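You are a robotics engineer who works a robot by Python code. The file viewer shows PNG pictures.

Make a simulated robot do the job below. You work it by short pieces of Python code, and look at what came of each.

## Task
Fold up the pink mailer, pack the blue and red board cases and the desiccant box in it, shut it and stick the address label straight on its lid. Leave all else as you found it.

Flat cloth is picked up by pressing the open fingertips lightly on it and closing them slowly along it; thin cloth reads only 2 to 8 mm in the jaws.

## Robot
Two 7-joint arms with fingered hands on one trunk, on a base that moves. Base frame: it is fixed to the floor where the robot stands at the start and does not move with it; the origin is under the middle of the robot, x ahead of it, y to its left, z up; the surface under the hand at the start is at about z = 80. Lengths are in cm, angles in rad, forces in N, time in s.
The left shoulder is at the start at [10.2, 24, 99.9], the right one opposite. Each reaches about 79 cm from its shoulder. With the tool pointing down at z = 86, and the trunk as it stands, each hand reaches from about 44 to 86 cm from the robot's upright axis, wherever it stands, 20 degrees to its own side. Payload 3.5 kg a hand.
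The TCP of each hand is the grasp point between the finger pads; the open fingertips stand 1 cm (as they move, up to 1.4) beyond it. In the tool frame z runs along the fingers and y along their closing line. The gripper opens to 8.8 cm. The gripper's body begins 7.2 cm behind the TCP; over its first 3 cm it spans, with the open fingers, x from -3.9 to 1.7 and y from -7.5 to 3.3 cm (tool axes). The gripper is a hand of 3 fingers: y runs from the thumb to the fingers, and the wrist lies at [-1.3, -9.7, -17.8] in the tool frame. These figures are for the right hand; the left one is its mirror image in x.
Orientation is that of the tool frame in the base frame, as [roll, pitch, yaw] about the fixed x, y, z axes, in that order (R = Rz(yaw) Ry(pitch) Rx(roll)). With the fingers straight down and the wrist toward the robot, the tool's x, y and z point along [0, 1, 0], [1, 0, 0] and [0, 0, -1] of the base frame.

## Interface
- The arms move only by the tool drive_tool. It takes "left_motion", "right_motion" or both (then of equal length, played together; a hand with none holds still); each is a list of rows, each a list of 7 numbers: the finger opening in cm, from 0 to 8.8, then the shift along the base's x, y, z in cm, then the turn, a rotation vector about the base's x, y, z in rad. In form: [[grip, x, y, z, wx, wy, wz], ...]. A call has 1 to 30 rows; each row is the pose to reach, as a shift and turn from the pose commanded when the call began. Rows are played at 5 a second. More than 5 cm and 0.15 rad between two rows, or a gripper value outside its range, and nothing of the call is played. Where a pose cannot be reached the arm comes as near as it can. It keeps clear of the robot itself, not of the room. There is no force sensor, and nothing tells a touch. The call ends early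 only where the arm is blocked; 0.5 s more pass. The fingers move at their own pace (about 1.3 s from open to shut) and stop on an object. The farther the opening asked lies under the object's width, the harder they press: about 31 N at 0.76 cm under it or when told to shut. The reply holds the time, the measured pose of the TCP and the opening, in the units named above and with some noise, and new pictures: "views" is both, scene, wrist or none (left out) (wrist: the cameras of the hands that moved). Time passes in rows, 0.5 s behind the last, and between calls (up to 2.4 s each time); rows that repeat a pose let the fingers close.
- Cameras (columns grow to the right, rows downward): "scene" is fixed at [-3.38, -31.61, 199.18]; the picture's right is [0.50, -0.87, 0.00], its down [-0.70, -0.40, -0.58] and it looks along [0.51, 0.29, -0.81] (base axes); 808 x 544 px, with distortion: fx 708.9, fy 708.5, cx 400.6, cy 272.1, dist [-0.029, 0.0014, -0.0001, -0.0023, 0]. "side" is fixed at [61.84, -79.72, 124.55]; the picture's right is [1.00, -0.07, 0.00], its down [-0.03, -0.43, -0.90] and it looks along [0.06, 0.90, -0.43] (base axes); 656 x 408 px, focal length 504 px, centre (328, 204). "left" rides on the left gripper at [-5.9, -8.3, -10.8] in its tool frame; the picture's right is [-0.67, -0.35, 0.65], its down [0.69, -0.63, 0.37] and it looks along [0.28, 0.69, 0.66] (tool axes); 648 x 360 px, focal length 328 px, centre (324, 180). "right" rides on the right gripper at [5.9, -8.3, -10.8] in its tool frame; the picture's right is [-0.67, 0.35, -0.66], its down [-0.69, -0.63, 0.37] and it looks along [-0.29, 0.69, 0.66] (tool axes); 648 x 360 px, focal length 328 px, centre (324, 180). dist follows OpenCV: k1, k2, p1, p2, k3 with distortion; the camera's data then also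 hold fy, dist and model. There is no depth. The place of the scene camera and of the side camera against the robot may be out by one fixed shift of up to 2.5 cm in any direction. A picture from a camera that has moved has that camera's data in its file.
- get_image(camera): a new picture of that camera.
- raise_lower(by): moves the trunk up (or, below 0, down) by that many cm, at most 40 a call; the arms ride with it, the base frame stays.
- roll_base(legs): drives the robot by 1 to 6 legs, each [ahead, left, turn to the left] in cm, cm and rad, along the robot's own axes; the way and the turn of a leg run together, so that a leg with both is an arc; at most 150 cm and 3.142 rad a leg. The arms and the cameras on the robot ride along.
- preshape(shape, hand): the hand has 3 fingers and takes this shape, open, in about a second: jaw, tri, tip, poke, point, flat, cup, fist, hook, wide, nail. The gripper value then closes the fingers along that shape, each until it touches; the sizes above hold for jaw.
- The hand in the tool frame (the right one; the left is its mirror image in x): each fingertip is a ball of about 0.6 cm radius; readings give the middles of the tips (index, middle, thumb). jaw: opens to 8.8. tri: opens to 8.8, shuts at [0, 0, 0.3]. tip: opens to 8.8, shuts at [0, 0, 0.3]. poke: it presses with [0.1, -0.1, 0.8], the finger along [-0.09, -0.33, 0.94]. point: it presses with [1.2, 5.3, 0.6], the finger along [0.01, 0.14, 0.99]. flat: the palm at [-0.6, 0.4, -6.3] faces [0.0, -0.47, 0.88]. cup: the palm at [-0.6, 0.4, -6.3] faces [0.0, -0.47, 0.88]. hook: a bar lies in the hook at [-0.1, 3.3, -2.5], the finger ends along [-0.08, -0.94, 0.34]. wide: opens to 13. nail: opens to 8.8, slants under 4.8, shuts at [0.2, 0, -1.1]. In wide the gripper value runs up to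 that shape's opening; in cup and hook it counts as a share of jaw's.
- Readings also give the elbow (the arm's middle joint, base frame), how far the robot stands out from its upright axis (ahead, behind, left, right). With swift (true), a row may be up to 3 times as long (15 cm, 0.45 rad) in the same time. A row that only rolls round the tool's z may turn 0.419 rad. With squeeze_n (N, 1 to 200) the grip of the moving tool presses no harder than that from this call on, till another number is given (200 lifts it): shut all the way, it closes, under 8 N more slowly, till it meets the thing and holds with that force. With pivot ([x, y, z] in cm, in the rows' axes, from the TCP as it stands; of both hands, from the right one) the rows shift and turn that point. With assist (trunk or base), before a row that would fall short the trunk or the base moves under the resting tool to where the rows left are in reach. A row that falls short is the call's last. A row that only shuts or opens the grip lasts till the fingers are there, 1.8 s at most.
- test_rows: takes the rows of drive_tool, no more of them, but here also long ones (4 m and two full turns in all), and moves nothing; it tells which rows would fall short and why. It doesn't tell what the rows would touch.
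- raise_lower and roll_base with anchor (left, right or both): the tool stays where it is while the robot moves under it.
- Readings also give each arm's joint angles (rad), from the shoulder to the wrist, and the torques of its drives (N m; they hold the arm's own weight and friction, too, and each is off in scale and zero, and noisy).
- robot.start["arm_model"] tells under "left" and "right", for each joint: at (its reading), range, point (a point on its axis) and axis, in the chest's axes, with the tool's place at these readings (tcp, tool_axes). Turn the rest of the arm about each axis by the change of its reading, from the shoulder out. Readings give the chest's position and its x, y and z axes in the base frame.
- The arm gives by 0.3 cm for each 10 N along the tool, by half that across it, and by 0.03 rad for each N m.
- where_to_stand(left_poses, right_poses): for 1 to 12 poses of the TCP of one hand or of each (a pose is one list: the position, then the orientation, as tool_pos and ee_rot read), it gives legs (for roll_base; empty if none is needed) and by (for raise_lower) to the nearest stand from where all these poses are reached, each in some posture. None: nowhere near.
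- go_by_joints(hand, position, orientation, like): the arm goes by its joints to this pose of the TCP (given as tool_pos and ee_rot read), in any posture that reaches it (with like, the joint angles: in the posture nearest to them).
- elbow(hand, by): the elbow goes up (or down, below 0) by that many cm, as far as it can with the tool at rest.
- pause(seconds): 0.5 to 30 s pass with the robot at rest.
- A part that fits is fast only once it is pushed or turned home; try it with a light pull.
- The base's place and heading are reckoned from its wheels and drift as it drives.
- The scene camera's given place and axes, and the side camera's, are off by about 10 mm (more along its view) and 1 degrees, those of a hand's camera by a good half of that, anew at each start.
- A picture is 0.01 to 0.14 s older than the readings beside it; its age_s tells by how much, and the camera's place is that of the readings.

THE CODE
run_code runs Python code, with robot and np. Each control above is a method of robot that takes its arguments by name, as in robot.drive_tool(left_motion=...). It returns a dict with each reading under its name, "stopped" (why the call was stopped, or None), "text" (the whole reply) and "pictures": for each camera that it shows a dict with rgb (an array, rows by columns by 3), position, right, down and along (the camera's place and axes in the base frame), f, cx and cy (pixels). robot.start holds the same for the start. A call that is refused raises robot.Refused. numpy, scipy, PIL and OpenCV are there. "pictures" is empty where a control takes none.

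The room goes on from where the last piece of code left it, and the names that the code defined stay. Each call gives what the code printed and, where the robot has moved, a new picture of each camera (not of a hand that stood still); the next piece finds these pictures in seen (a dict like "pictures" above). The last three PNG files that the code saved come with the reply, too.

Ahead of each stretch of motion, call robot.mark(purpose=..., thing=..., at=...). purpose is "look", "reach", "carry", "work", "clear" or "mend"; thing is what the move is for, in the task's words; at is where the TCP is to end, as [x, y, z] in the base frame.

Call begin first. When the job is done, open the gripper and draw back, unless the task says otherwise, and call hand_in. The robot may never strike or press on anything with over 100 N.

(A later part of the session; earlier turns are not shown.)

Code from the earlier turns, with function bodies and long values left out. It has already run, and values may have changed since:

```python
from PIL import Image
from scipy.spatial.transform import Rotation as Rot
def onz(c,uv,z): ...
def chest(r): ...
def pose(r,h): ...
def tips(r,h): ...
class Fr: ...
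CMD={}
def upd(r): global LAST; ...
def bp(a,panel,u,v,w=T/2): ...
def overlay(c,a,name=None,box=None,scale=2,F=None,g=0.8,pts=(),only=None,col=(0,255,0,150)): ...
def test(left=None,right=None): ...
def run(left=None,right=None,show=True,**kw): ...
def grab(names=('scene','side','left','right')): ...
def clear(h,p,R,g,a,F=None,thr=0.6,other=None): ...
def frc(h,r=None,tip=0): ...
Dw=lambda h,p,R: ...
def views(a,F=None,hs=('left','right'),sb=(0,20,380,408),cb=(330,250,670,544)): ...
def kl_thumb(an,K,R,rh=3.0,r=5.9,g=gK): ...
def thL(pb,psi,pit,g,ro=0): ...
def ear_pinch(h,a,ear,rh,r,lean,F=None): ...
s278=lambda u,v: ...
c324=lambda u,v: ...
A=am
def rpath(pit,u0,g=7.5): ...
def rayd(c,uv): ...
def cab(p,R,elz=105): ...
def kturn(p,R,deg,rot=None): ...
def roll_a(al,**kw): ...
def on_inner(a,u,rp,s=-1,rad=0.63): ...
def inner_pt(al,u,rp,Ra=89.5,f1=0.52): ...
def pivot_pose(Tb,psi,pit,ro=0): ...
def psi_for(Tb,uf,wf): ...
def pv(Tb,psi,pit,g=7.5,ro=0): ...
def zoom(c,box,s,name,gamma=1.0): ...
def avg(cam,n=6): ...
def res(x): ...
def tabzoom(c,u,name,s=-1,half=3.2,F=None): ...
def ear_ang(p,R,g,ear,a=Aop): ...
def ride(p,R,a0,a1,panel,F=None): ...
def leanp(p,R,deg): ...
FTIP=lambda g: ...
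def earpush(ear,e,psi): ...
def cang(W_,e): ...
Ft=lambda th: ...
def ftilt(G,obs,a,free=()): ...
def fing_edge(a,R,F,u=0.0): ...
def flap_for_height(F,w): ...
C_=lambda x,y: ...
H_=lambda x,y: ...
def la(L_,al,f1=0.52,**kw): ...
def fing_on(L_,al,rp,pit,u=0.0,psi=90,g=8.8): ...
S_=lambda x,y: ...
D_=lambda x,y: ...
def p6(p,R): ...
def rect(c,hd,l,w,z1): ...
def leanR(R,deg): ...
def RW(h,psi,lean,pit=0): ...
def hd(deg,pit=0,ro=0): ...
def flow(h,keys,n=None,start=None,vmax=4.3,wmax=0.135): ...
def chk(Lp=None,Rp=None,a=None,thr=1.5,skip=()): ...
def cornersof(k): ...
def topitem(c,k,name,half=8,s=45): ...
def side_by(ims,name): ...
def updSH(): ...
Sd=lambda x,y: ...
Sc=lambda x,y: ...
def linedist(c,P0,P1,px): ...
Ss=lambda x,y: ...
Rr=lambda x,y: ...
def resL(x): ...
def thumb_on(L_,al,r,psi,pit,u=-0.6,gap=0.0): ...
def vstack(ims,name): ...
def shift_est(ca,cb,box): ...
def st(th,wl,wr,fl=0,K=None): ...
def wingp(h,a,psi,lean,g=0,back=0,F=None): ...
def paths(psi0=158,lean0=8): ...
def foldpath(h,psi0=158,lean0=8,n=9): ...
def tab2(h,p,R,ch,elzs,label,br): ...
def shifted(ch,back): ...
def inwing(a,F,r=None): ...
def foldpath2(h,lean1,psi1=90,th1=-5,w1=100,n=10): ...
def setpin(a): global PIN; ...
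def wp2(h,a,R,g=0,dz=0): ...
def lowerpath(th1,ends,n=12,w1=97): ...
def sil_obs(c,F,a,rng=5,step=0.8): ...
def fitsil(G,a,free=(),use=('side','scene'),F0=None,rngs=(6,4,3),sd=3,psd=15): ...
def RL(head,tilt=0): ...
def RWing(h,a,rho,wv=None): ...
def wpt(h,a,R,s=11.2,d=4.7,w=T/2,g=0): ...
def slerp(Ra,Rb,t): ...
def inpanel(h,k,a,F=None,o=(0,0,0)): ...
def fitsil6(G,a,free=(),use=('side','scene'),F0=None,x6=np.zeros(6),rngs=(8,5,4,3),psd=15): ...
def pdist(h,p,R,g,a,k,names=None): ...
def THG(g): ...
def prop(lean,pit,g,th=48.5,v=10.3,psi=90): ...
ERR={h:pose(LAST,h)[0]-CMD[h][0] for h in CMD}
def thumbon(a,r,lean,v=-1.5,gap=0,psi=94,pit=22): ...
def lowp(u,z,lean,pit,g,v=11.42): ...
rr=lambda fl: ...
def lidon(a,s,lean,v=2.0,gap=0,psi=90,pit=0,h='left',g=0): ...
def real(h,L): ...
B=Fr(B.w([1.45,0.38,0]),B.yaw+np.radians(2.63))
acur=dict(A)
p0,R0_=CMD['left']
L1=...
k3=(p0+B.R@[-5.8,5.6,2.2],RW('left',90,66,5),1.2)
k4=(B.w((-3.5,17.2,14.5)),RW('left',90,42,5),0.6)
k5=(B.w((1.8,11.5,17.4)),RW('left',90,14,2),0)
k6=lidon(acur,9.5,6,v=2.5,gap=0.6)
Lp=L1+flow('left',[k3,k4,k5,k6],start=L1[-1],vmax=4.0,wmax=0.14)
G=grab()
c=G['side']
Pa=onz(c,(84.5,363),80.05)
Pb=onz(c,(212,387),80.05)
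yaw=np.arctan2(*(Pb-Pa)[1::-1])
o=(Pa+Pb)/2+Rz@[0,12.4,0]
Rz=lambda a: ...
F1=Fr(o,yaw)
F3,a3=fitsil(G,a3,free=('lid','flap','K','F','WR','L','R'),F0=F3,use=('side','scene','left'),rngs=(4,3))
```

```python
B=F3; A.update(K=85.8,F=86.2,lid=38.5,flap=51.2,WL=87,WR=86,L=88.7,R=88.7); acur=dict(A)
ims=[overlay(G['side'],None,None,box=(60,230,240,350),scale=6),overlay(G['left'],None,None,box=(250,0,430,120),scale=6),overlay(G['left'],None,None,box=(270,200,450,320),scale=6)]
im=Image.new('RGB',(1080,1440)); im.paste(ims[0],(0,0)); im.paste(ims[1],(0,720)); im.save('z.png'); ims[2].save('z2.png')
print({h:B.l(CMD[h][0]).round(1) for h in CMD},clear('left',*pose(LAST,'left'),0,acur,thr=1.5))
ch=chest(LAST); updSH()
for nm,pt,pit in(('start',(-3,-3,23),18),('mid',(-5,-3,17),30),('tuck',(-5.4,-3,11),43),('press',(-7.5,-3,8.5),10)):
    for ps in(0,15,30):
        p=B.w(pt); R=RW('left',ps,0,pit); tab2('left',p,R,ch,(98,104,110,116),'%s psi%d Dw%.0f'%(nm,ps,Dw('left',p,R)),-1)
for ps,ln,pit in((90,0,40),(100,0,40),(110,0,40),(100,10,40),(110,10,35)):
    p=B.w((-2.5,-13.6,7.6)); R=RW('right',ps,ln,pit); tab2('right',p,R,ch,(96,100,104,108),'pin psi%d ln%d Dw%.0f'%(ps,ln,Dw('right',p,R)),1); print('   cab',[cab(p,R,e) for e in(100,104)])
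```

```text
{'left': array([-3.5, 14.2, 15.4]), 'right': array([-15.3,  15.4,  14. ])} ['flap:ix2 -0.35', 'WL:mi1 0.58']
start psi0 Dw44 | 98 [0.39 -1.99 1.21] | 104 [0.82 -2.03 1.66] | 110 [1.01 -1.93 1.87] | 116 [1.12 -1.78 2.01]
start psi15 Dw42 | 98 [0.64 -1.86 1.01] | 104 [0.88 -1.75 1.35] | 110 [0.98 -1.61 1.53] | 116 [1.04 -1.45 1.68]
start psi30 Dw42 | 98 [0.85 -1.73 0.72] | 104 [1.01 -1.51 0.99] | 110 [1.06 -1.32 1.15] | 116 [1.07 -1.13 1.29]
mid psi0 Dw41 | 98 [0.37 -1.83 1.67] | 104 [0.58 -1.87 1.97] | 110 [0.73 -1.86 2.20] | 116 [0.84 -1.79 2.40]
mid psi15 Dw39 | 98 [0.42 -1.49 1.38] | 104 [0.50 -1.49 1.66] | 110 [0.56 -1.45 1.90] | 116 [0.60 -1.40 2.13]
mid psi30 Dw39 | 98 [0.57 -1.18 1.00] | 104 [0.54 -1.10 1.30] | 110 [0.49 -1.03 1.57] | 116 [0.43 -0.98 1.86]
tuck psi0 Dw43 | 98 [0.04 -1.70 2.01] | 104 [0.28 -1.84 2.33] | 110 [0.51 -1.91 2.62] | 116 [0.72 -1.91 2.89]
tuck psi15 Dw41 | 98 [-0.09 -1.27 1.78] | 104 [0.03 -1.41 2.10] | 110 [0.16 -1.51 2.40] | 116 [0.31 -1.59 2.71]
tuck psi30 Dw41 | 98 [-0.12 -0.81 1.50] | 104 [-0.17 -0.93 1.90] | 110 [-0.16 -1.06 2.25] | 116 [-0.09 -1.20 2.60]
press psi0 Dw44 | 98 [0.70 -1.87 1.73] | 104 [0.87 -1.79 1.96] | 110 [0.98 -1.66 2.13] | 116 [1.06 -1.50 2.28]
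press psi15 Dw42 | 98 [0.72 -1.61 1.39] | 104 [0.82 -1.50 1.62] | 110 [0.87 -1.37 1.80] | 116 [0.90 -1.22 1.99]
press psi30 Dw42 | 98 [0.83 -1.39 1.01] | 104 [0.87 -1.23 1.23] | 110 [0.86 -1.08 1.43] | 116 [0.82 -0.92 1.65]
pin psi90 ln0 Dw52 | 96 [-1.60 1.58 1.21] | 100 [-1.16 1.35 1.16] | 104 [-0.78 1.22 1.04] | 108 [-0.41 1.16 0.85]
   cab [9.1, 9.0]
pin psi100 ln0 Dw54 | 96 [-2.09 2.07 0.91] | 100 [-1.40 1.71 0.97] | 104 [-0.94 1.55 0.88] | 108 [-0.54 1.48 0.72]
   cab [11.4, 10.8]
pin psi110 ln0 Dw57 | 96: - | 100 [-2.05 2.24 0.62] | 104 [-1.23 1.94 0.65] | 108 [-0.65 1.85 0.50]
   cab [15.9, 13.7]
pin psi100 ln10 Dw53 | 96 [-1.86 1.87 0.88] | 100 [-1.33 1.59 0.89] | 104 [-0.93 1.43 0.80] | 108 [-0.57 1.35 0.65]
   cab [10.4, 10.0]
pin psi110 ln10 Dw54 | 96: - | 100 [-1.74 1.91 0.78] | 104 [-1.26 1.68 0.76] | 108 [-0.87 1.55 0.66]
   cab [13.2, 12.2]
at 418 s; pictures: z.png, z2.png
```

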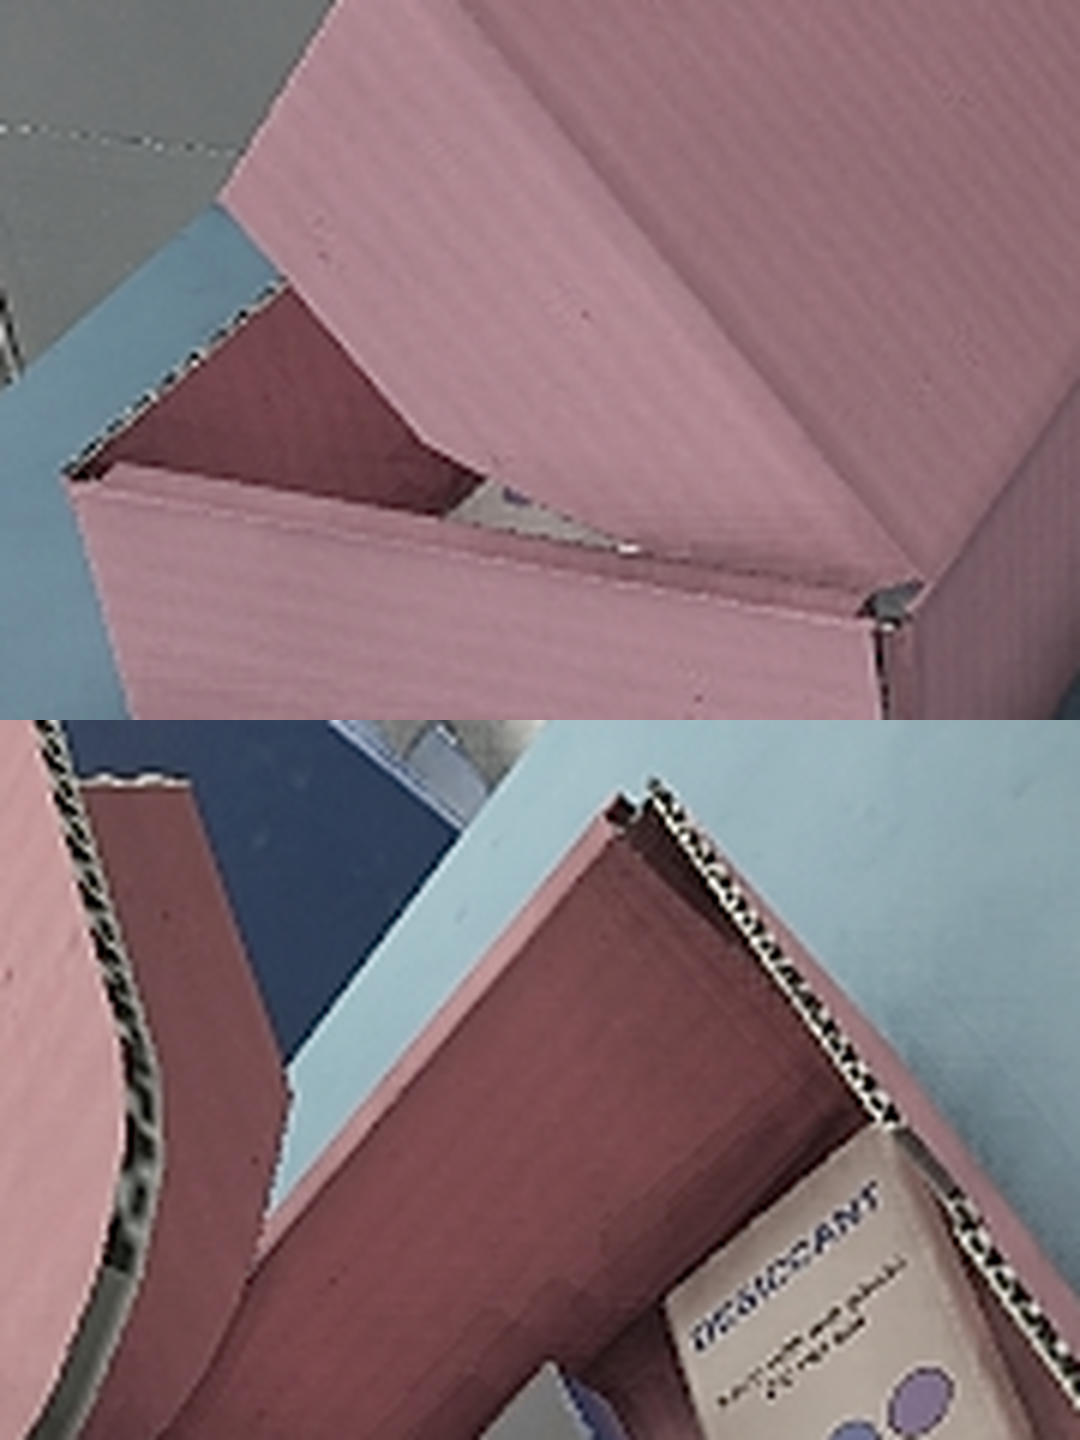

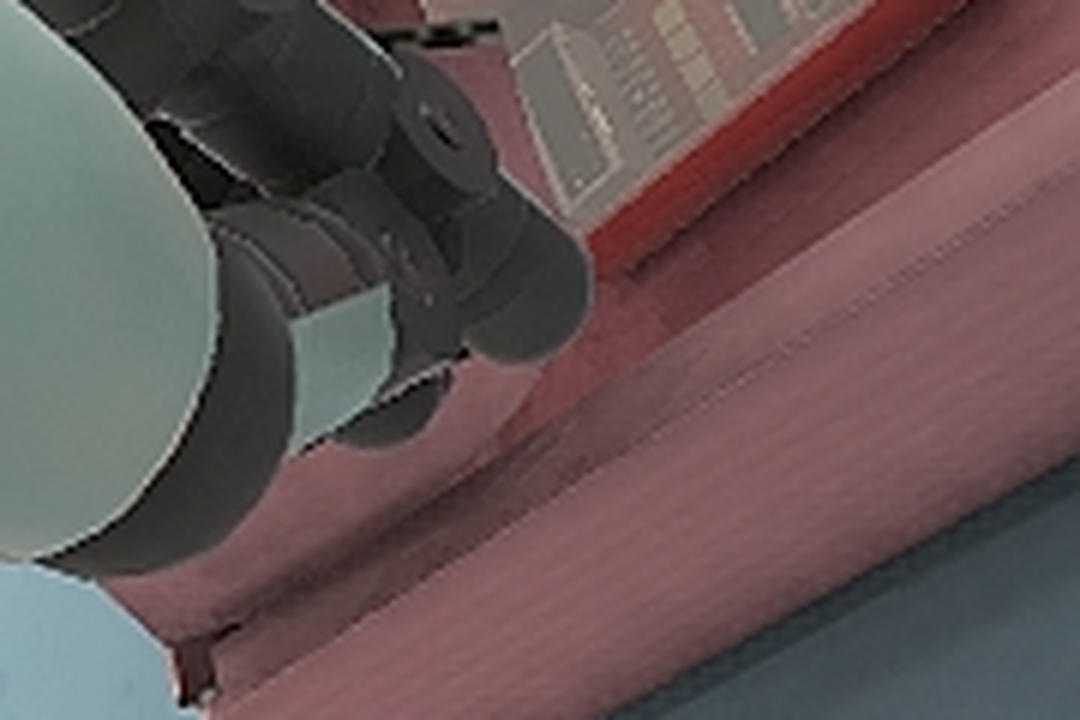

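```python
ERR['left']=B.R@np.array([-0.42,0.08,0.3]); ERR['right']=B.R@np.array([-0.35,0.0,0.22])
GL=6.2; PSL=12
def THL(g): return np.array([0,-0.7-4.22*g/8.8,0.22])
def lthumb(a,r,pit,v=-3.0,gap=0,g=GL,psi=PSL):
    R=RW('left',psi,0,pit); X=B.w(bp(a,'flap',31.4+r,v,-0.75-gap)); return (X-R@THL(g)-ERR['left'],R,g)
def rpin(z,u=-1.5,v=-12.28,g=2.5):
    R=RW('right',88,3,41); return (B.w((u,v,z))-R@np.array([-0.2,1.88,0.32])-ERR['right'],R,g)
kR=[(B.w((-13.5,3,15)),RW('right',98,14,29),3.2),(B.w((-10.5,-12.5,14)),RW('right',90,5,38),2.5),(B.w((-3.5,-15.3,11.3)),RW('right',88,3,41),2.5),rpin(9.1)]
pl,Rl0=CMD['left']
kL=[(pl+B.R@[-0.3,2.2,1.0],RW('left',96,5,2),0.5),(B.w((-4,15.0,25)),RW('left',68,2,8),3.0),(B.w((-3.3,5,26.2)),RW('left',36,0,15),5.5),lthumb(acur,5.9,18,gap=0.8)]
Lp=flow('left',kL); Rp=flow('right',kR,n=len(Lp)); print(len(Lp),len(Rp))
chk(real('left',Lp),real('right',Rp),acur,thr=1.3); test(Lp,Rp); print([cab(p,R,103) for p,R,_ in Rp[-4:]])
```

```text
15 15
0 L [-4.  15.1 15.7] Dw49 ['flap:ix2 0.60', 'WL:mi2 1.10']  R [-15.4  13.7  14.5] Dw40 []
1 L [-4.1 16.2 16.2] Dw50 []  R [-15.   10.9  14.8] Dw39 []
2 L [-4.2 16.5 16.9] Dw51 []  R [-14.6   8.   15. ] Dw38 []
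3 L [-4.2 16.4 18.9] Dw50 []  R [-14.2   5.2  15.2] Dw38 []
4 L [-4.3 16.  21.8] Dw49 []  R [-13.7   2.3  15.2] Dw38 []
5 L [-4.4 15.5 24.4] Dw48 []  R [-13.2  -0.7  15.2] Dw37 []
6 L [-4.4 14.8 25.4] Dw46 []  R [-12.7  -3.8  15. ] Dw37 []
7 L [-4.4 13.3 25.9] Dw44 []  R [-12.2  -6.8  14.8] Dw38 []
8 L [-4.2 11.  26.2] Dw43 []  R [-11.6  -9.6  14.6] Dw39 []
9 L [-4.   8.2 26.4] Dw42 []  R [-11.  -12.   14.3] Dw40 []
10 L [-3.8  5.5 26.5] Dw41 []  R [ -9.6 -13.9  13.8] Dw42 []
11 L [-3.5  3.  26.3] Dw41 []  R [ -6.5 -15.2  12.8] Dw45 []
12 L [-3.2  0.4 25.7] Dw41 []  R [ -3.9 -15.3  11.5] Dw48 []
13 L [-2.8 -2.3 24.7] Dw42 []  R [ -2.3 -14.6   9.5] Dw50 ['WR:mitip 0.61']
14 L [-2.6 -3.7 24.1] Dw43 ['flap:thtip 0.94']  R [ -1.7 -13.9   8.1] Dw51 ['FR:ixtip 1.23', 'R:ixtip 0.50', 'R1:ixtip 0.50', 'R2:ixtip 0.62', 'WR:mi0 0.09']
every row is in reach
left fingertips at the last pose, as now bent (base frame): [[44.1, -27.2, 103.9], [45.1, -26.2, 104.0], [44.8, -27.0, 104.2]]
right fingertips at the last pose, as now bent (base frame): [[42.4, -34.5, 89.6], [43.9, -35.1, 89.8], [41.7, -38.6, 86.2]]
[7.4, 7.5, 8.1, 8.6]
at 418 s; pictures: scene, side
```

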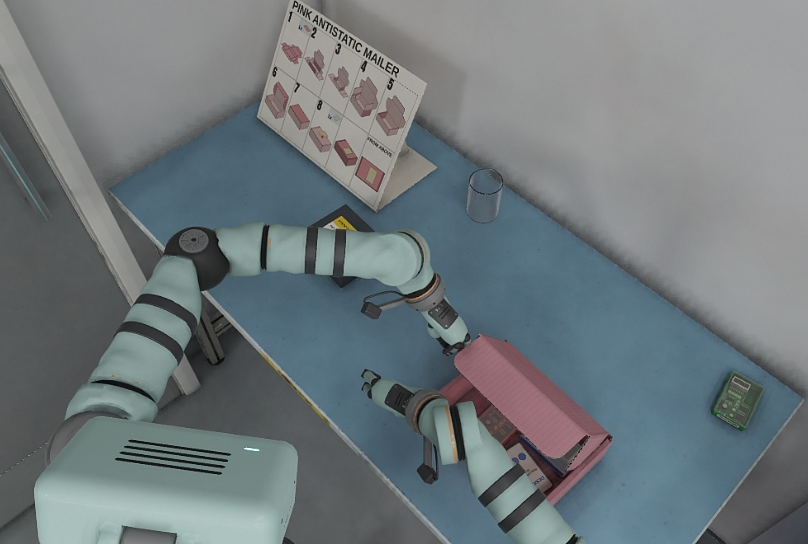

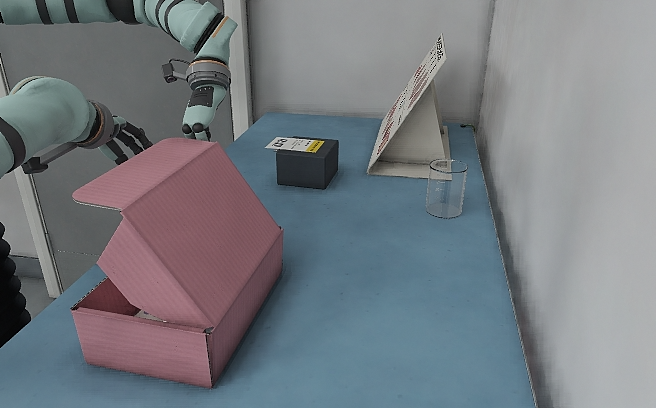

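```python
kR[-1]=rpin(9.15,v=-12.5); Rp=flow('right',kR,n=len(Lp))
robot.mark(purpose='mend',thing='tuck flap of the mailer lid',at=[float(x) for x in Lp[-1][0]])
r=run(Lp,Rp)
G=grab()
F3,a3=fitsil(G,acur,free=('lid','flap','K','F'),use=('side','scene','left','right'),rngs=(6,4,3),psd=6)
SB=(0,60,380,408); CB=(340,280,680,544)
views(a3,F3,sb=SB,cb=CB); print(inpanel('left','flap',a3,F3,(31.4,0,0)),F3.l(tips(LAST,'right'))); print(frc('right',tip=0),frc('left',tip=2))
```

```text
NOTE ["left joints allow a turn about the tool's z of: [0.698, -1.222]", "right joints allow a turn about the tool's z of: [0.873, -6.283]"]
t 422.0 stopped None
left jaw tcp [-2.57 -3.77 23.98] err(B) [-0.35  0.02  0.15] rot [-0.15  0.42  0.33] open 5.99
   tips [[0.78, -5.0, 24.81], [1.08, -3.5, 24.79], [-6.05, -3.06, 22.67]] tool [[-0.53, 3.62, 0.28], [1.0, 3.6, 0.29], [0.0, -3.78, 0.17]]
   q [1.99, 0.532, -1.648, 1.717, 1.157, -1.201, 1.96] tau [13.13, 4.97, 6.58, -1.79, -0.28, -0.11, 0.02] elb [31.85, 8.93, 127.22]
right wide tcp [ -1.55 -13.98   8.3 ] err(B) [-0.19  0.14  0.38] rot [ 0.29 -0.11 -0.3 ] open 2.36
   tips [[-2.03, -12.41, 9.24], [-0.64, -12.45, 9.29], [-1.58, -15.23, 6.86]] tool [[0.49, 1.8, 0.3], [-0.9, 1.8, 0.33], [0.06, -1.89, 0.26]]
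   q [0.661, 0.86, -0.515, 1.257, -1.121, 1.29, 1.157] tau [10.3, 7.69, 5.16, 2.45, 0.61, 0.24, -0.02] elb [7.92, -55.25, 99.84]
n 511 rms 0.64 vs B [-0.05  0.21  0.  ] -0.26 {'lid': 38.2, 'flap': 51.6, 'K': 86.0, 'F': 85.6} theta 34.2
[[-0.8, -5.21, -4.09], [-1.09, -3.71, -4.09], [5.87, -3.3, -1.46]] [[ -1.92 -12.63   9.24]
 [ -0.53 -12.66   9.29]
 [ -1.46 -15.44   6.86]]
[ 0.99 -0.49 -0.31] [-1.22  0.05 -1.05]
at 422 s; pictures: scene, right, left, side, s.png, c.png, h.png
```

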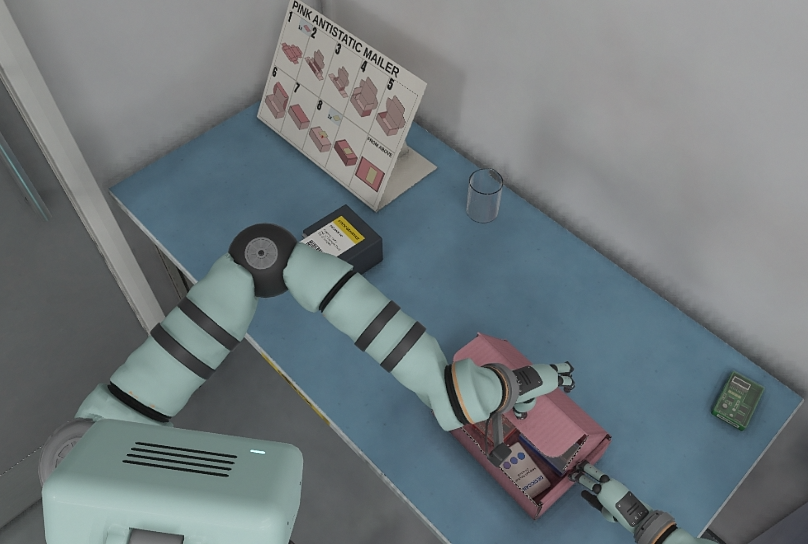

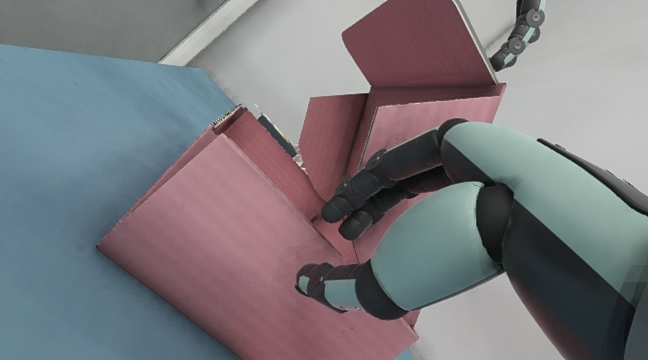

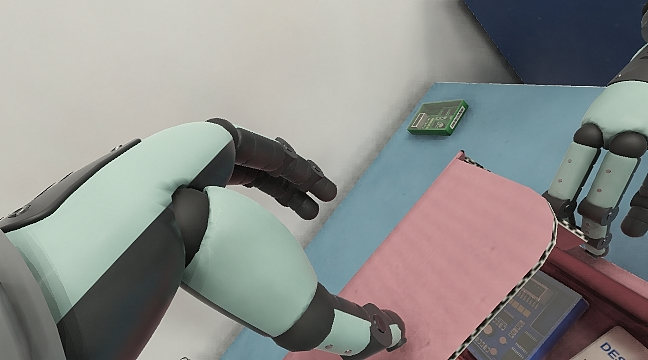

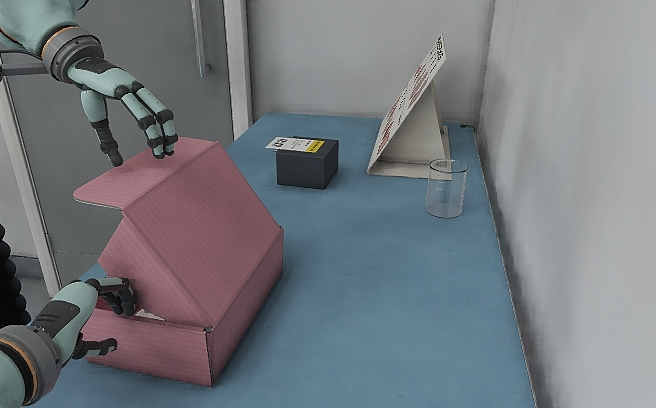

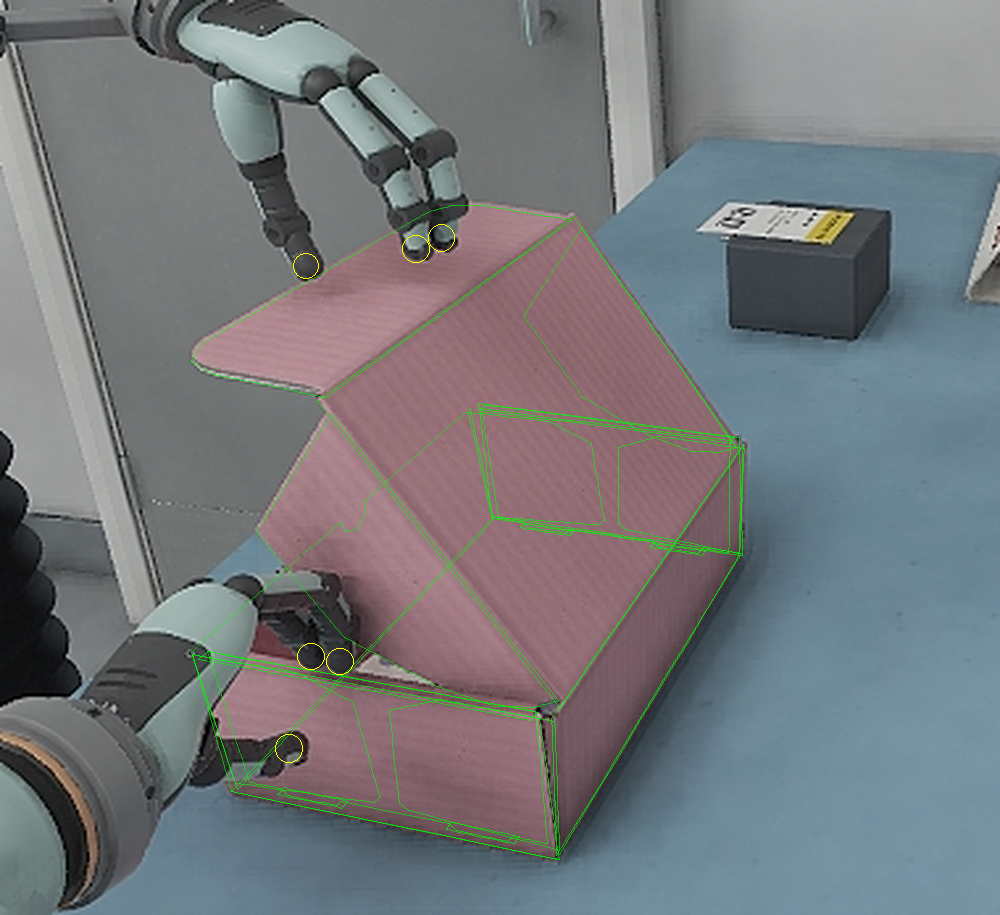

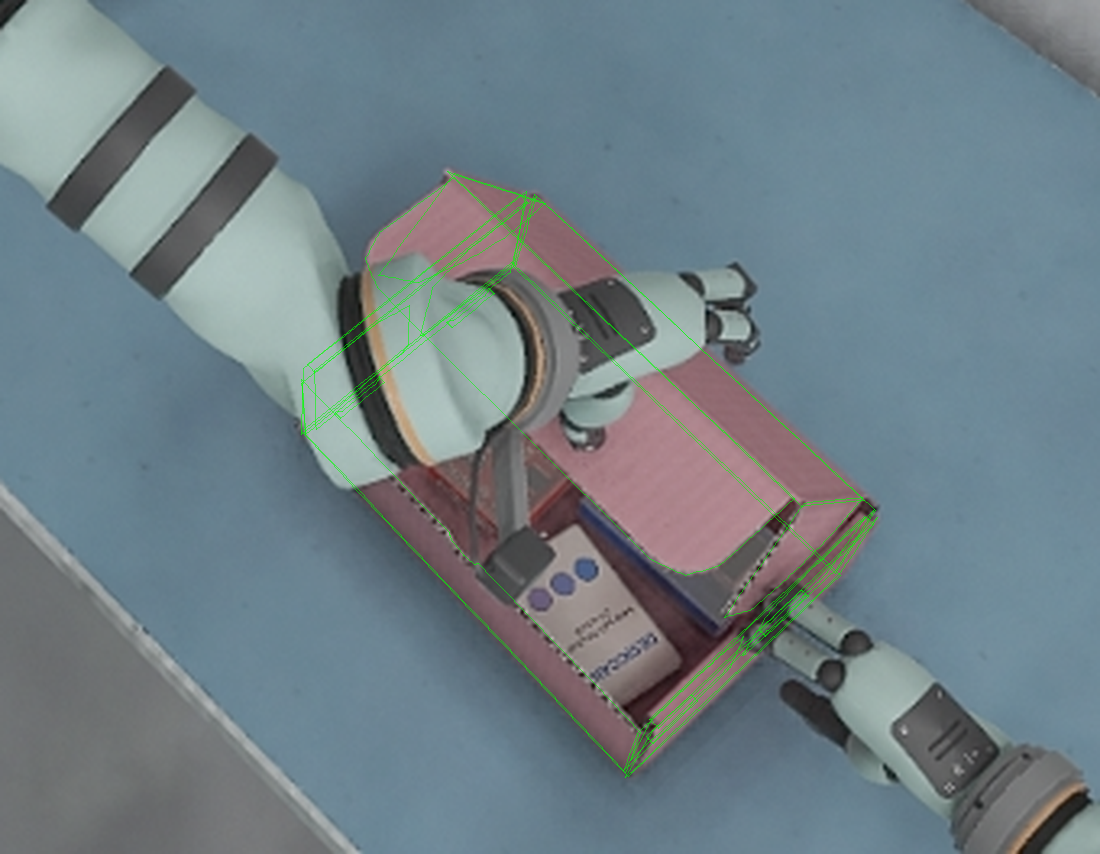

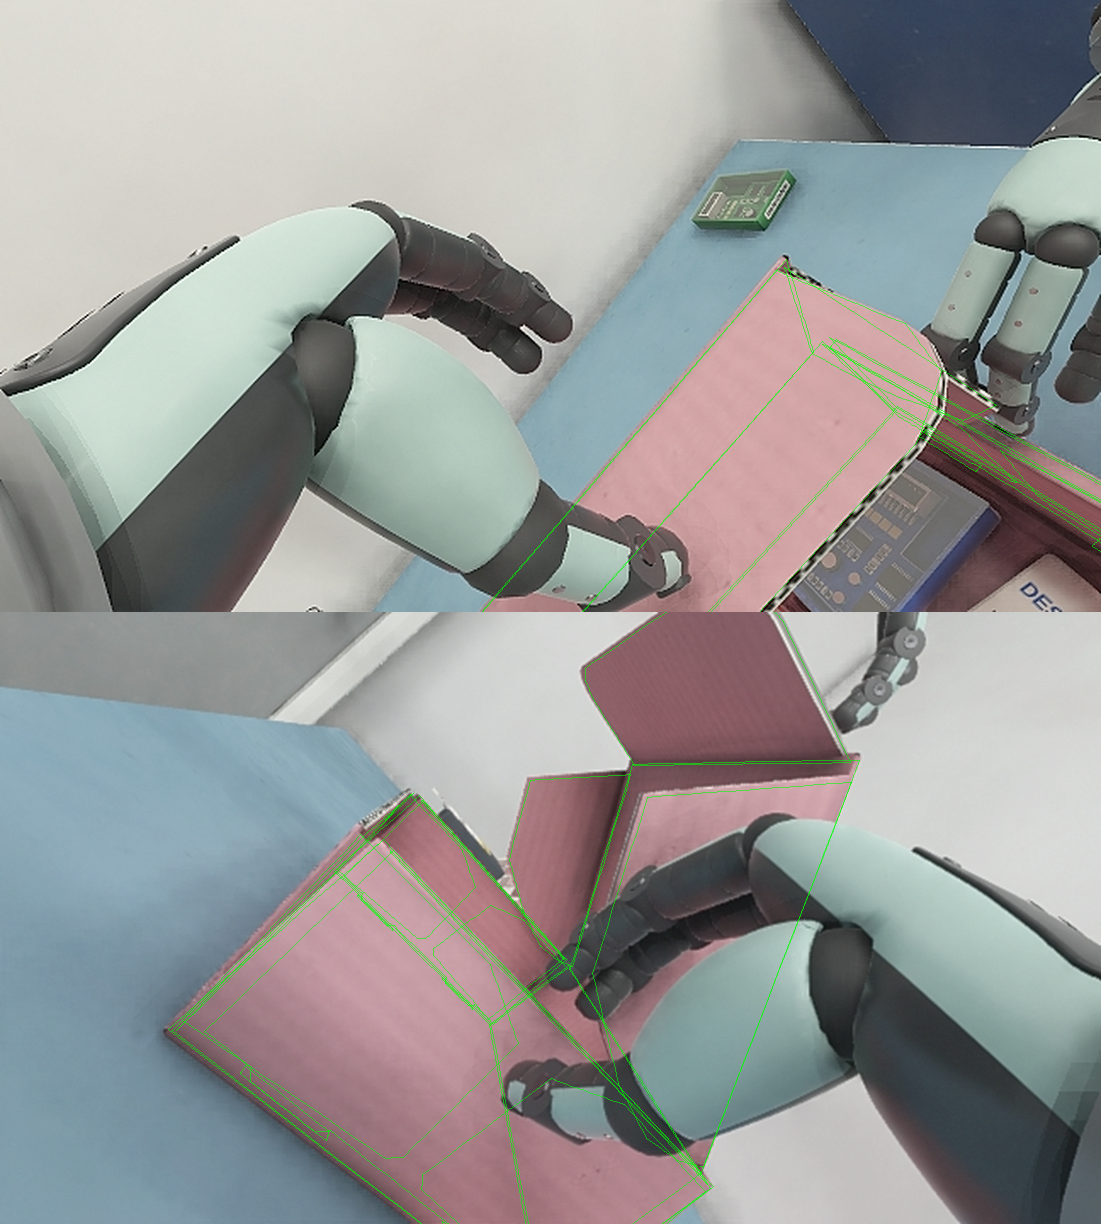

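```python
B=F3; A.update(K=86,F=86,lid=38.2,flap=51.6,WL=87,WR=87); acur=dict(A)
ERR['left']=B.R@np.array([-0.38,0.02,0.18]); ERR['right']=B.R@np.array([-0.2,0.14,0.36])
Rp=[rpin(8.7,v=-12.33),rpin(8.2,v=-12.3),rpin(7.7,v=-12.25)]
sch=[(34.2,51.6,0.5),(34.2,51.6,0.25),(34.4,52.5,0),(37,61,0),(40,70,0),(43.5,79,0),(47,87,0),(50.5,94,0),(54,99.5,0),(57,102,0)]
sts=[st(th,87,87,fl) for th,fl,_ in sch]; Lp=[]
for a,(th,fl,gap) in zip(sts,sch):
    ph=th+fl-85.8; pit=18+ph*0.27; Lp.append(lthumb(a,5.85-0.6*np.radians(ph-(pit-18)),pit,v=-3.4,gap=gap))
chk(real('left',Lp),real('right',Rp),sts,thr=1.0); test(Lp,Rp)
print([round(float(pdist('left',*real('left',[k])[0],a,'lid',('ix','mi'))[0]),2) for k,a in zip(Lp,sts)])
robot.mark(purpose='work',thing='tuck flap of the mailer lid',at=[float(x) for x in Lp[-1][0]])
r=run(Lp[:3],Rp)
print(frc('right',tip=0))
G=grab()
F3,a3=fitsil(G,acur,free=('lid','flap','K','F'),use=('side','scene','left','right'),rngs=(4,3),psd=6)
views(a3,F3,sb=SB,cb=CB); print(inpanel('left','flap',a3,F3,(31.4,0,0)),F3.l(tips(LAST,'right')))
```

```text
0 L [-2.6 -4.1 23.8] Dw43 ['flap:thtip 0.64']  R [ -1.7 -14.    7.7] Dw51 ['FR:ixtip 0.87', 'R:ixtip 0.10', 'R1:ixtip 0.09', 'R2:ixtip 0.28', 'WR:mi0 0.36']
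1 L [-2.6 -4.1 23.6] Dw43 ['flap:thtip 0.39']  R [ -1.7 -13.9   7.2] Dw51 ['FR:ixtip 0.41', 'R:ixtip -0.37', 'R1:ixtip -0.40', 'R2:ixtip -0.11', 'WR:mi0 0.48']
2 L [-2.7 -4.1 23.2] Dw43 ['flap:thtip 0.14']  R [ -1.7 -13.9   6.7] Dw52 ['FR:ixtip -0.04', 'R:ix0 -0.51', 'R1:ix0 -0.51', 'R2:ixtip -0.24', 'WR:mi1 0.53']
3 L [-3.4 -4.1 21.8] Dw42 ['flap:thtip 0.15']  R [ -1.7 -13.9   6.7] Dw52 ['FR:ixtip -0.04', 'R:ix0 -0.51', 'R1:ix0 -0.51', 'R2:ixtip -0.24', 'WR:mi0 0.45']
4 L [-3.9 -4.1 20.3] Dw41 ['flap:thtip 0.15']  R [ -1.7 -13.9   6.7] Dw52 ['FR:ixtip -0.04', 'R:ix0 -0.51', 'R1:ix0 -0.51', 'R2:ixtip -0.24', 'WR:mi0 0.30']
5 L [-4.3 -4.1 18.7] Dw40 ['lid:ixtip 0.94', 'flap:thtip 0.15']  R [ -1.7 -13.9   6.7] Dw52 ['FR:ixtip -0.04', 'R:ix0 -0.51', 'R1:ix0 -0.51', 'R2:ixtip -0.24', 'WR:mitip 0.11']
6 L [-4.5 -4.  17.3] Dw40 ['lid:ixtip 0.82', 'flap:thtip 0.15']  R [ -1.7 -13.9   6.7] Dw52 ['FR:ixtip -0.04', 'R:ix0 -0.51', 'R1:ix0 -0.51', 'R2:ixtip -0.24', 'WR:mitip 0.05']
7 L [-4.5 -4.  16. ] Dw40 ['lid:ixtip 0.79', 'flap:thtip 0.14']  R [ -1.7 -13.9   6.7] Dw52 ['FR:ixtip -0.04', 'R:ix0 -0.51', 'R1:ix0 -0.51', 'R2:ixtip -0.24', 'WR:ixtip 0.00']
8 L [-4.5 -4.  14.9] Dw40 ['lid:ixtip 0.81', 'flap:thtip 0.14']  R [ -1.7 -13.9   6.7] Dw52 ['FR:ixtip -0.04', 'R:ix0 -0.51', 'R1:ix0 -0.51', 'R2:ixtip -0.24', 'WR:ixtip 0.00']
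9 L [-4.6 -4.  14.1] Dw41 ['lid:ixtip 0.81', 'flap:thtip 0.14']  R [ -1.7 -13.9   6.7] Dw52 ['FR:ixtip -0.04', 'R:ix0 -0.51', 'R1:ix0 -0.51', 'R2:ixtip -0.24', 'WR:ixtip 0.03']
every row is in reach
left fingertips at the last pose, as now bent (base frame): [[45.0, -28.2, 96.1], [45.7, -26.9, 96.1], [40.2, -24.8, 91.8]]
right fingertips at the last pose, as now bent (base frame): [[42.1, -34.9, 87.7], [43.4, -35.4, 87.7], [41.7, -37.7, 85.3]]
[3.48, 3.23, 2.91, 2.14, 1.41, 0.94, 0.82, 0.79, 0.81, 0.81]
NOTE ["left joints allow a turn about the tool's z of: [0.698, -1.047]", "right joints allow a turn about the tool's z of: [0.873, -6.283]"]
t 423.1 stopped None
left jaw tcp [-3.02 -4.   23.3 ] err(B) [-0.67  0.13  0.29] rot [ 0.04  0.74 -0.1 ] open 5.99
   tips [[0.33, -5.26, 24.13], [0.63, -3.76, 24.11], [-6.49, -3.26, 22.0]] tool [[-0.53, 3.62, 0.28], [1.0, 3.6, 0.29], [0.0, -3.78, 0.17]]
   q [1.972, 0.532, -1.651, 1.726, 1.134, -1.197, 1.963] tau [13.25, 4.65, 6.34, -1.88, -0.19, -0.06, -0.02] elb [32.04, 9.29, 126.63]
right wide tcp [ -1.73 -14.11   7.19] err(B) [-0.22 -0.1   0.86] rot [ 0.81 -0.07  0.16] open 2.59
   tips [[-2.24, -12.22, 8.24], [-0.77, -12.24, 8.39], [-1.75, -15.34, 5.73]] tool [[0.52, 2.11, 0.45], [-0.96, 2.18, 0.41], [0.06, -1.89, 0.26]]
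   q [0.653, 0.838, -0.52, 1.23, -1.114, 1.295, 1.119] tau [5.27, 4.95, 0.26, 0.3, -1.89, -0.54, -0.17] elb [7.89, -54.46, 99.26]
[ 2.   -3.98 13.06]
n 497 rms 0.69 vs B [-0.04  0.31  0.  ] -0.22 {'lid': 38.3, 'flap': 51.7, 'K': 85.9, 'F': 86.0} theta 34.2
[[-0.37, -5.57, -3.37], [-0.67, -4.07, -3.37], [6.29, -3.6, -0.75]] [[ -2.15 -12.54   8.24]
 [ -0.68 -12.56   8.39]
 [ -1.65 -15.66   5.73]]
at 423 s; pictures: scene, right, left, side, s.png, c.png, h.png
```

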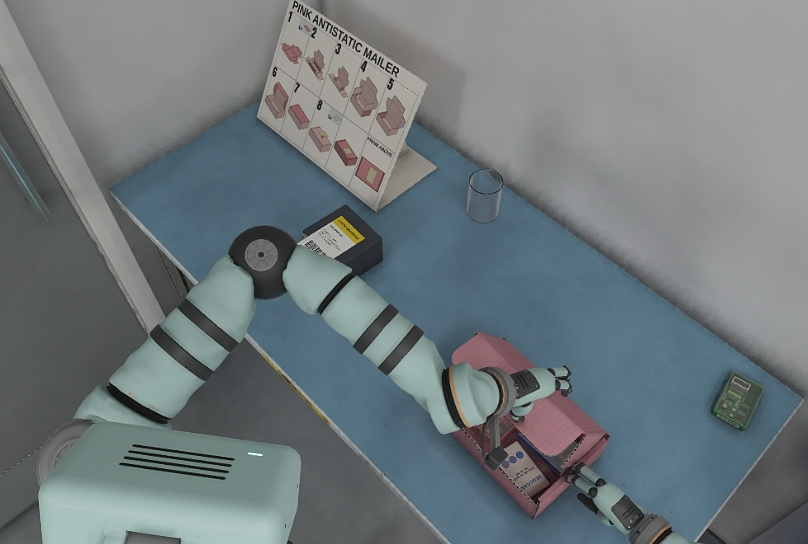

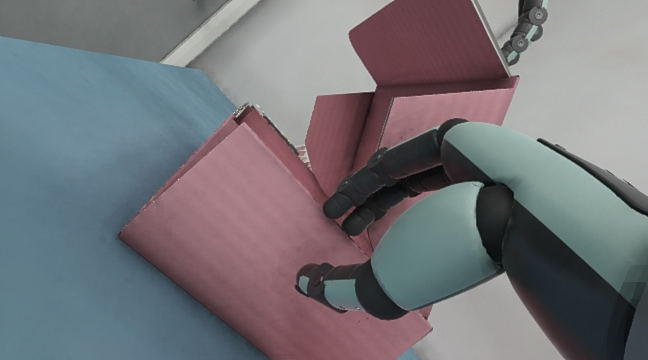

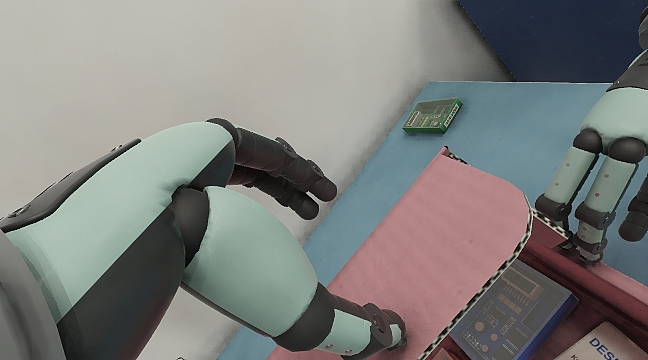

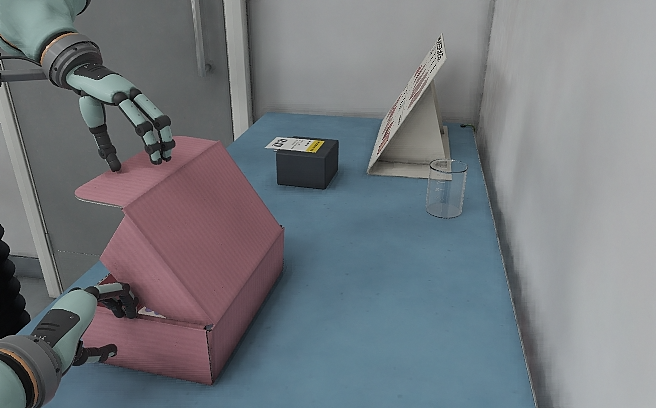

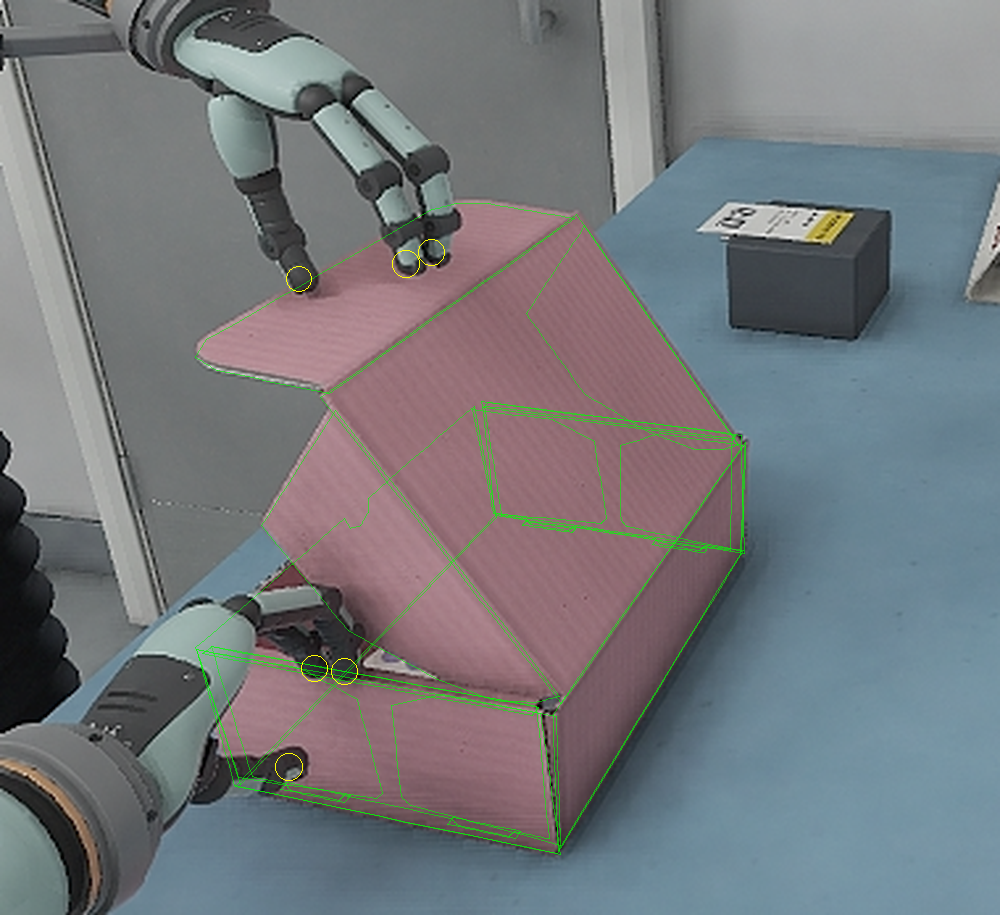

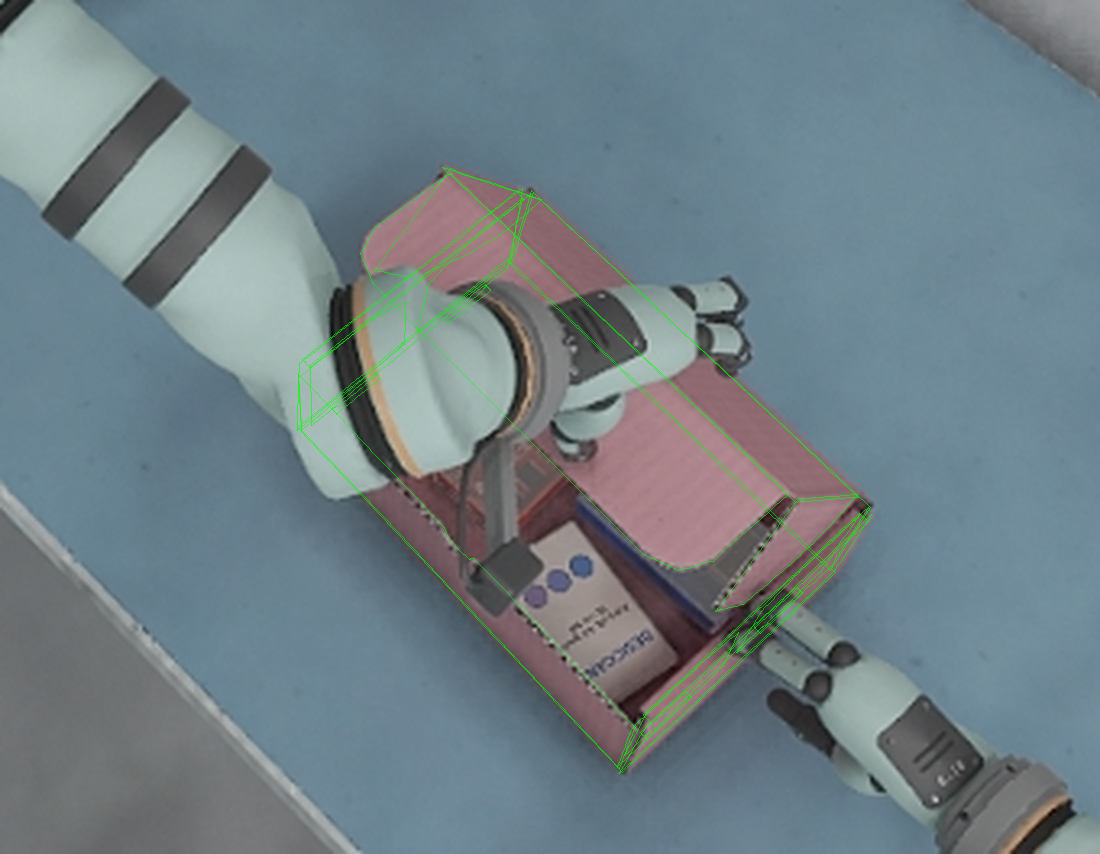

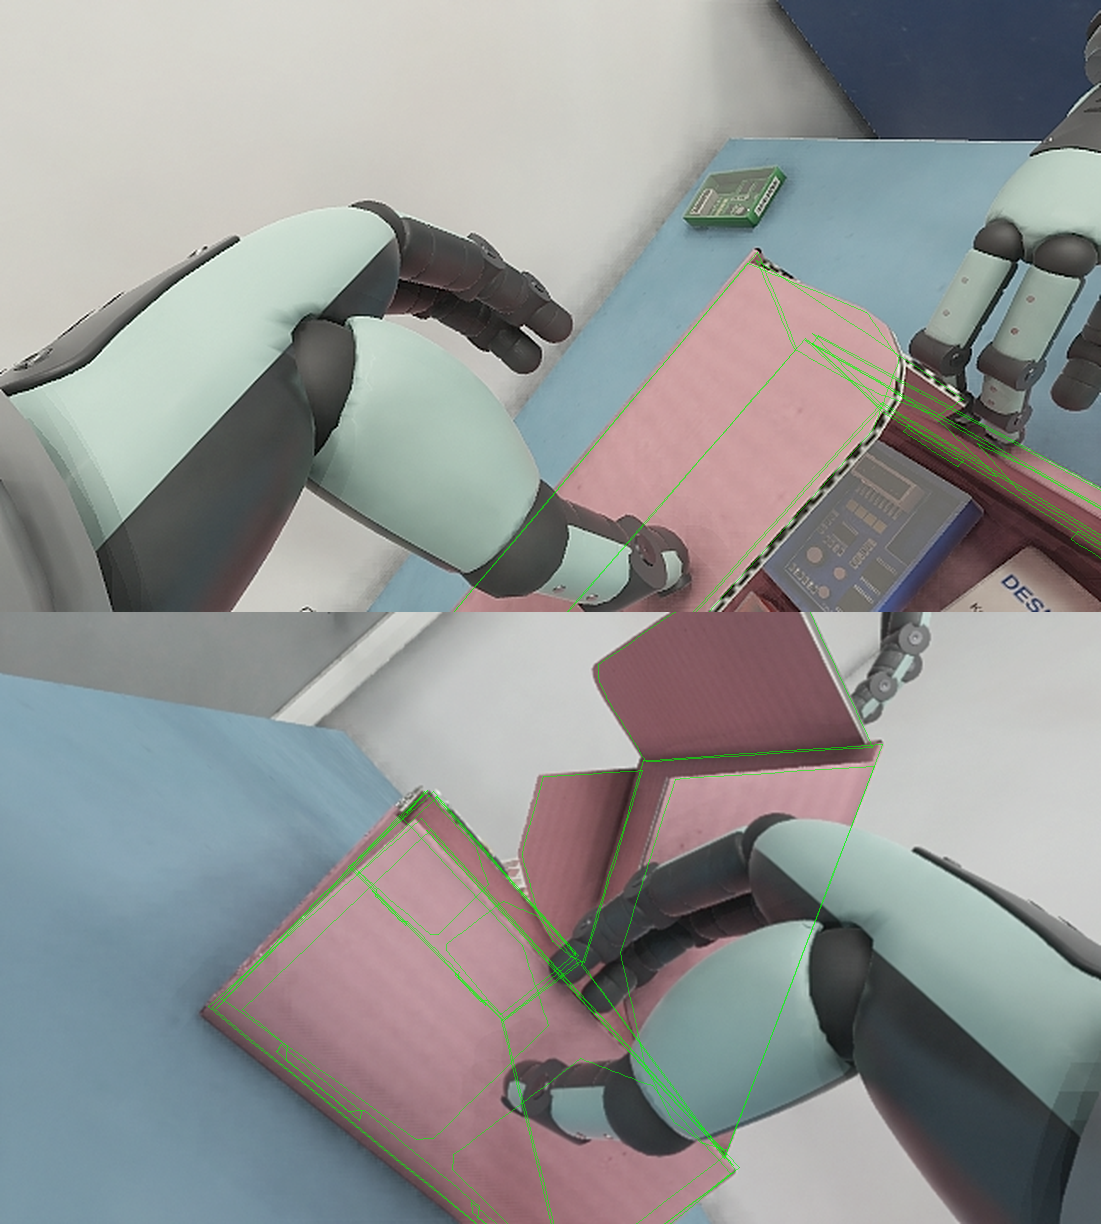

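```python
B=F3; ERR['left']=B.R@np.array([-0.62,0.12,0.28])
sch=[(34.3,52.5,0.0),(36.5,60,0),(39.5,69,0),(43,78,0),(46.5,86,0),(50,93,0),(53.5,99,0),(56,101.5,0)]
sts=[st(th,87,87,fl) for th,fl,_ in sch]; Lp=[]
def lt(th,fl,pit=None,dr=0,gap=0):
    ph=th+fl-85.8; pit=18+ph*0.27 if pit is None else pit
    return lthumb(st(th,87,87,fl),5.9+dr-0.6*np.radians(ph-(pit-18)),pit,v=-3.6,gap=gap)
Lp=[lt(th,fl) for th,fl,_ in sch]
robot.mark(purpose='work',thing='tuck flap of the mailer lid',at=[float(x) for x in Lp[-1][0]])
r=run(Lp,None)
print(frc('right',tip=0),frc('left',tip=2))
G=grab()
F3,a3=fitsil(G,st(56,87,87,97),free=('lid','flap','K','F'),use=('side','scene','left','right'),rngs=(6,4,3),psd=6)
views(a3,F3,sb=SB,cb=CB); print(inpanel('left','flap',a3,F3,(31.4,0,0)),inpanel('left','lid',a3,F3,(15.7,0,0)),F3.l(tips(LAST,'right')))
```

```text
NOTE ["left joints allow a turn about the tool's z of: [3.491, -1.396]"]
t 425.2 stopped None
left jaw tcp [-4.75 -4.38 14.29] err(B) [-0.84 -0.08  0.29] rot [0.   0.55 0.07] open 6.21
   tips [[-1.86, -5.52, 16.24], [-1.56, -4.03, 16.21], [-7.59, -3.85, 11.8]] tool [[-0.53, 3.62, 0.28], [1.0, 3.6, 0.29], [-0.07, -3.8, 0.27]]
   q [1.665, 0.433, -1.766, 1.831, 0.489, -1.529, 2.449] tau [12.14, 3.58, 6.02, -0.78, -0.38, -0.36, 0.0] elb [33.46, 9.23, 116.45]
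right wide tcp [ -1.71 -14.21   7.32] err(B) [-0.3   0.12  0.99] rot [ 0.98 -0.24  0.17] open 2.29
   tips [[-2.2, -12.59, 8.2], [-0.8, -12.48, 8.44], [-1.72, -15.44, 5.86]] tool [[0.49, 1.8, 0.4], [-0.92, 2.02, 0.38], [0.06, -1.89, 0.26]]
   q [0.654, 0.833, -0.52, 1.222, -1.114, 1.3, 1.112] tau [2.93, 6.06, -0.98, -0.95, -2.74, -0.71, -0.11] elb [7.96, -54.61, 98.9]
[ 3.15 -0.85 16.66] [-4.61  0.43 -1.39]
n 483 rms 0.71 vs B [-0.01 -0.    0.  ] 0.15 {'lid': 60.3, 'flap': 100.1, 'K': 85.7, 'F': 84.6} theta 56.0
[[-0.78, -5.52, 2.5], [-0.89, -4.02, 2.79], [5.59, -3.83, -0.93]] [[13.47, -5.52, -1.1], [13.2, -4.02, -1.26], [15.72, -3.83, 5.78]] [[ -2.23 -12.59   8.2 ]
 [ -0.82 -12.48   8.44]
 [ -1.75 -15.43   5.86]]
at 425 s; pictures: scene, right, left, side, s.png, c.png, h.png
```

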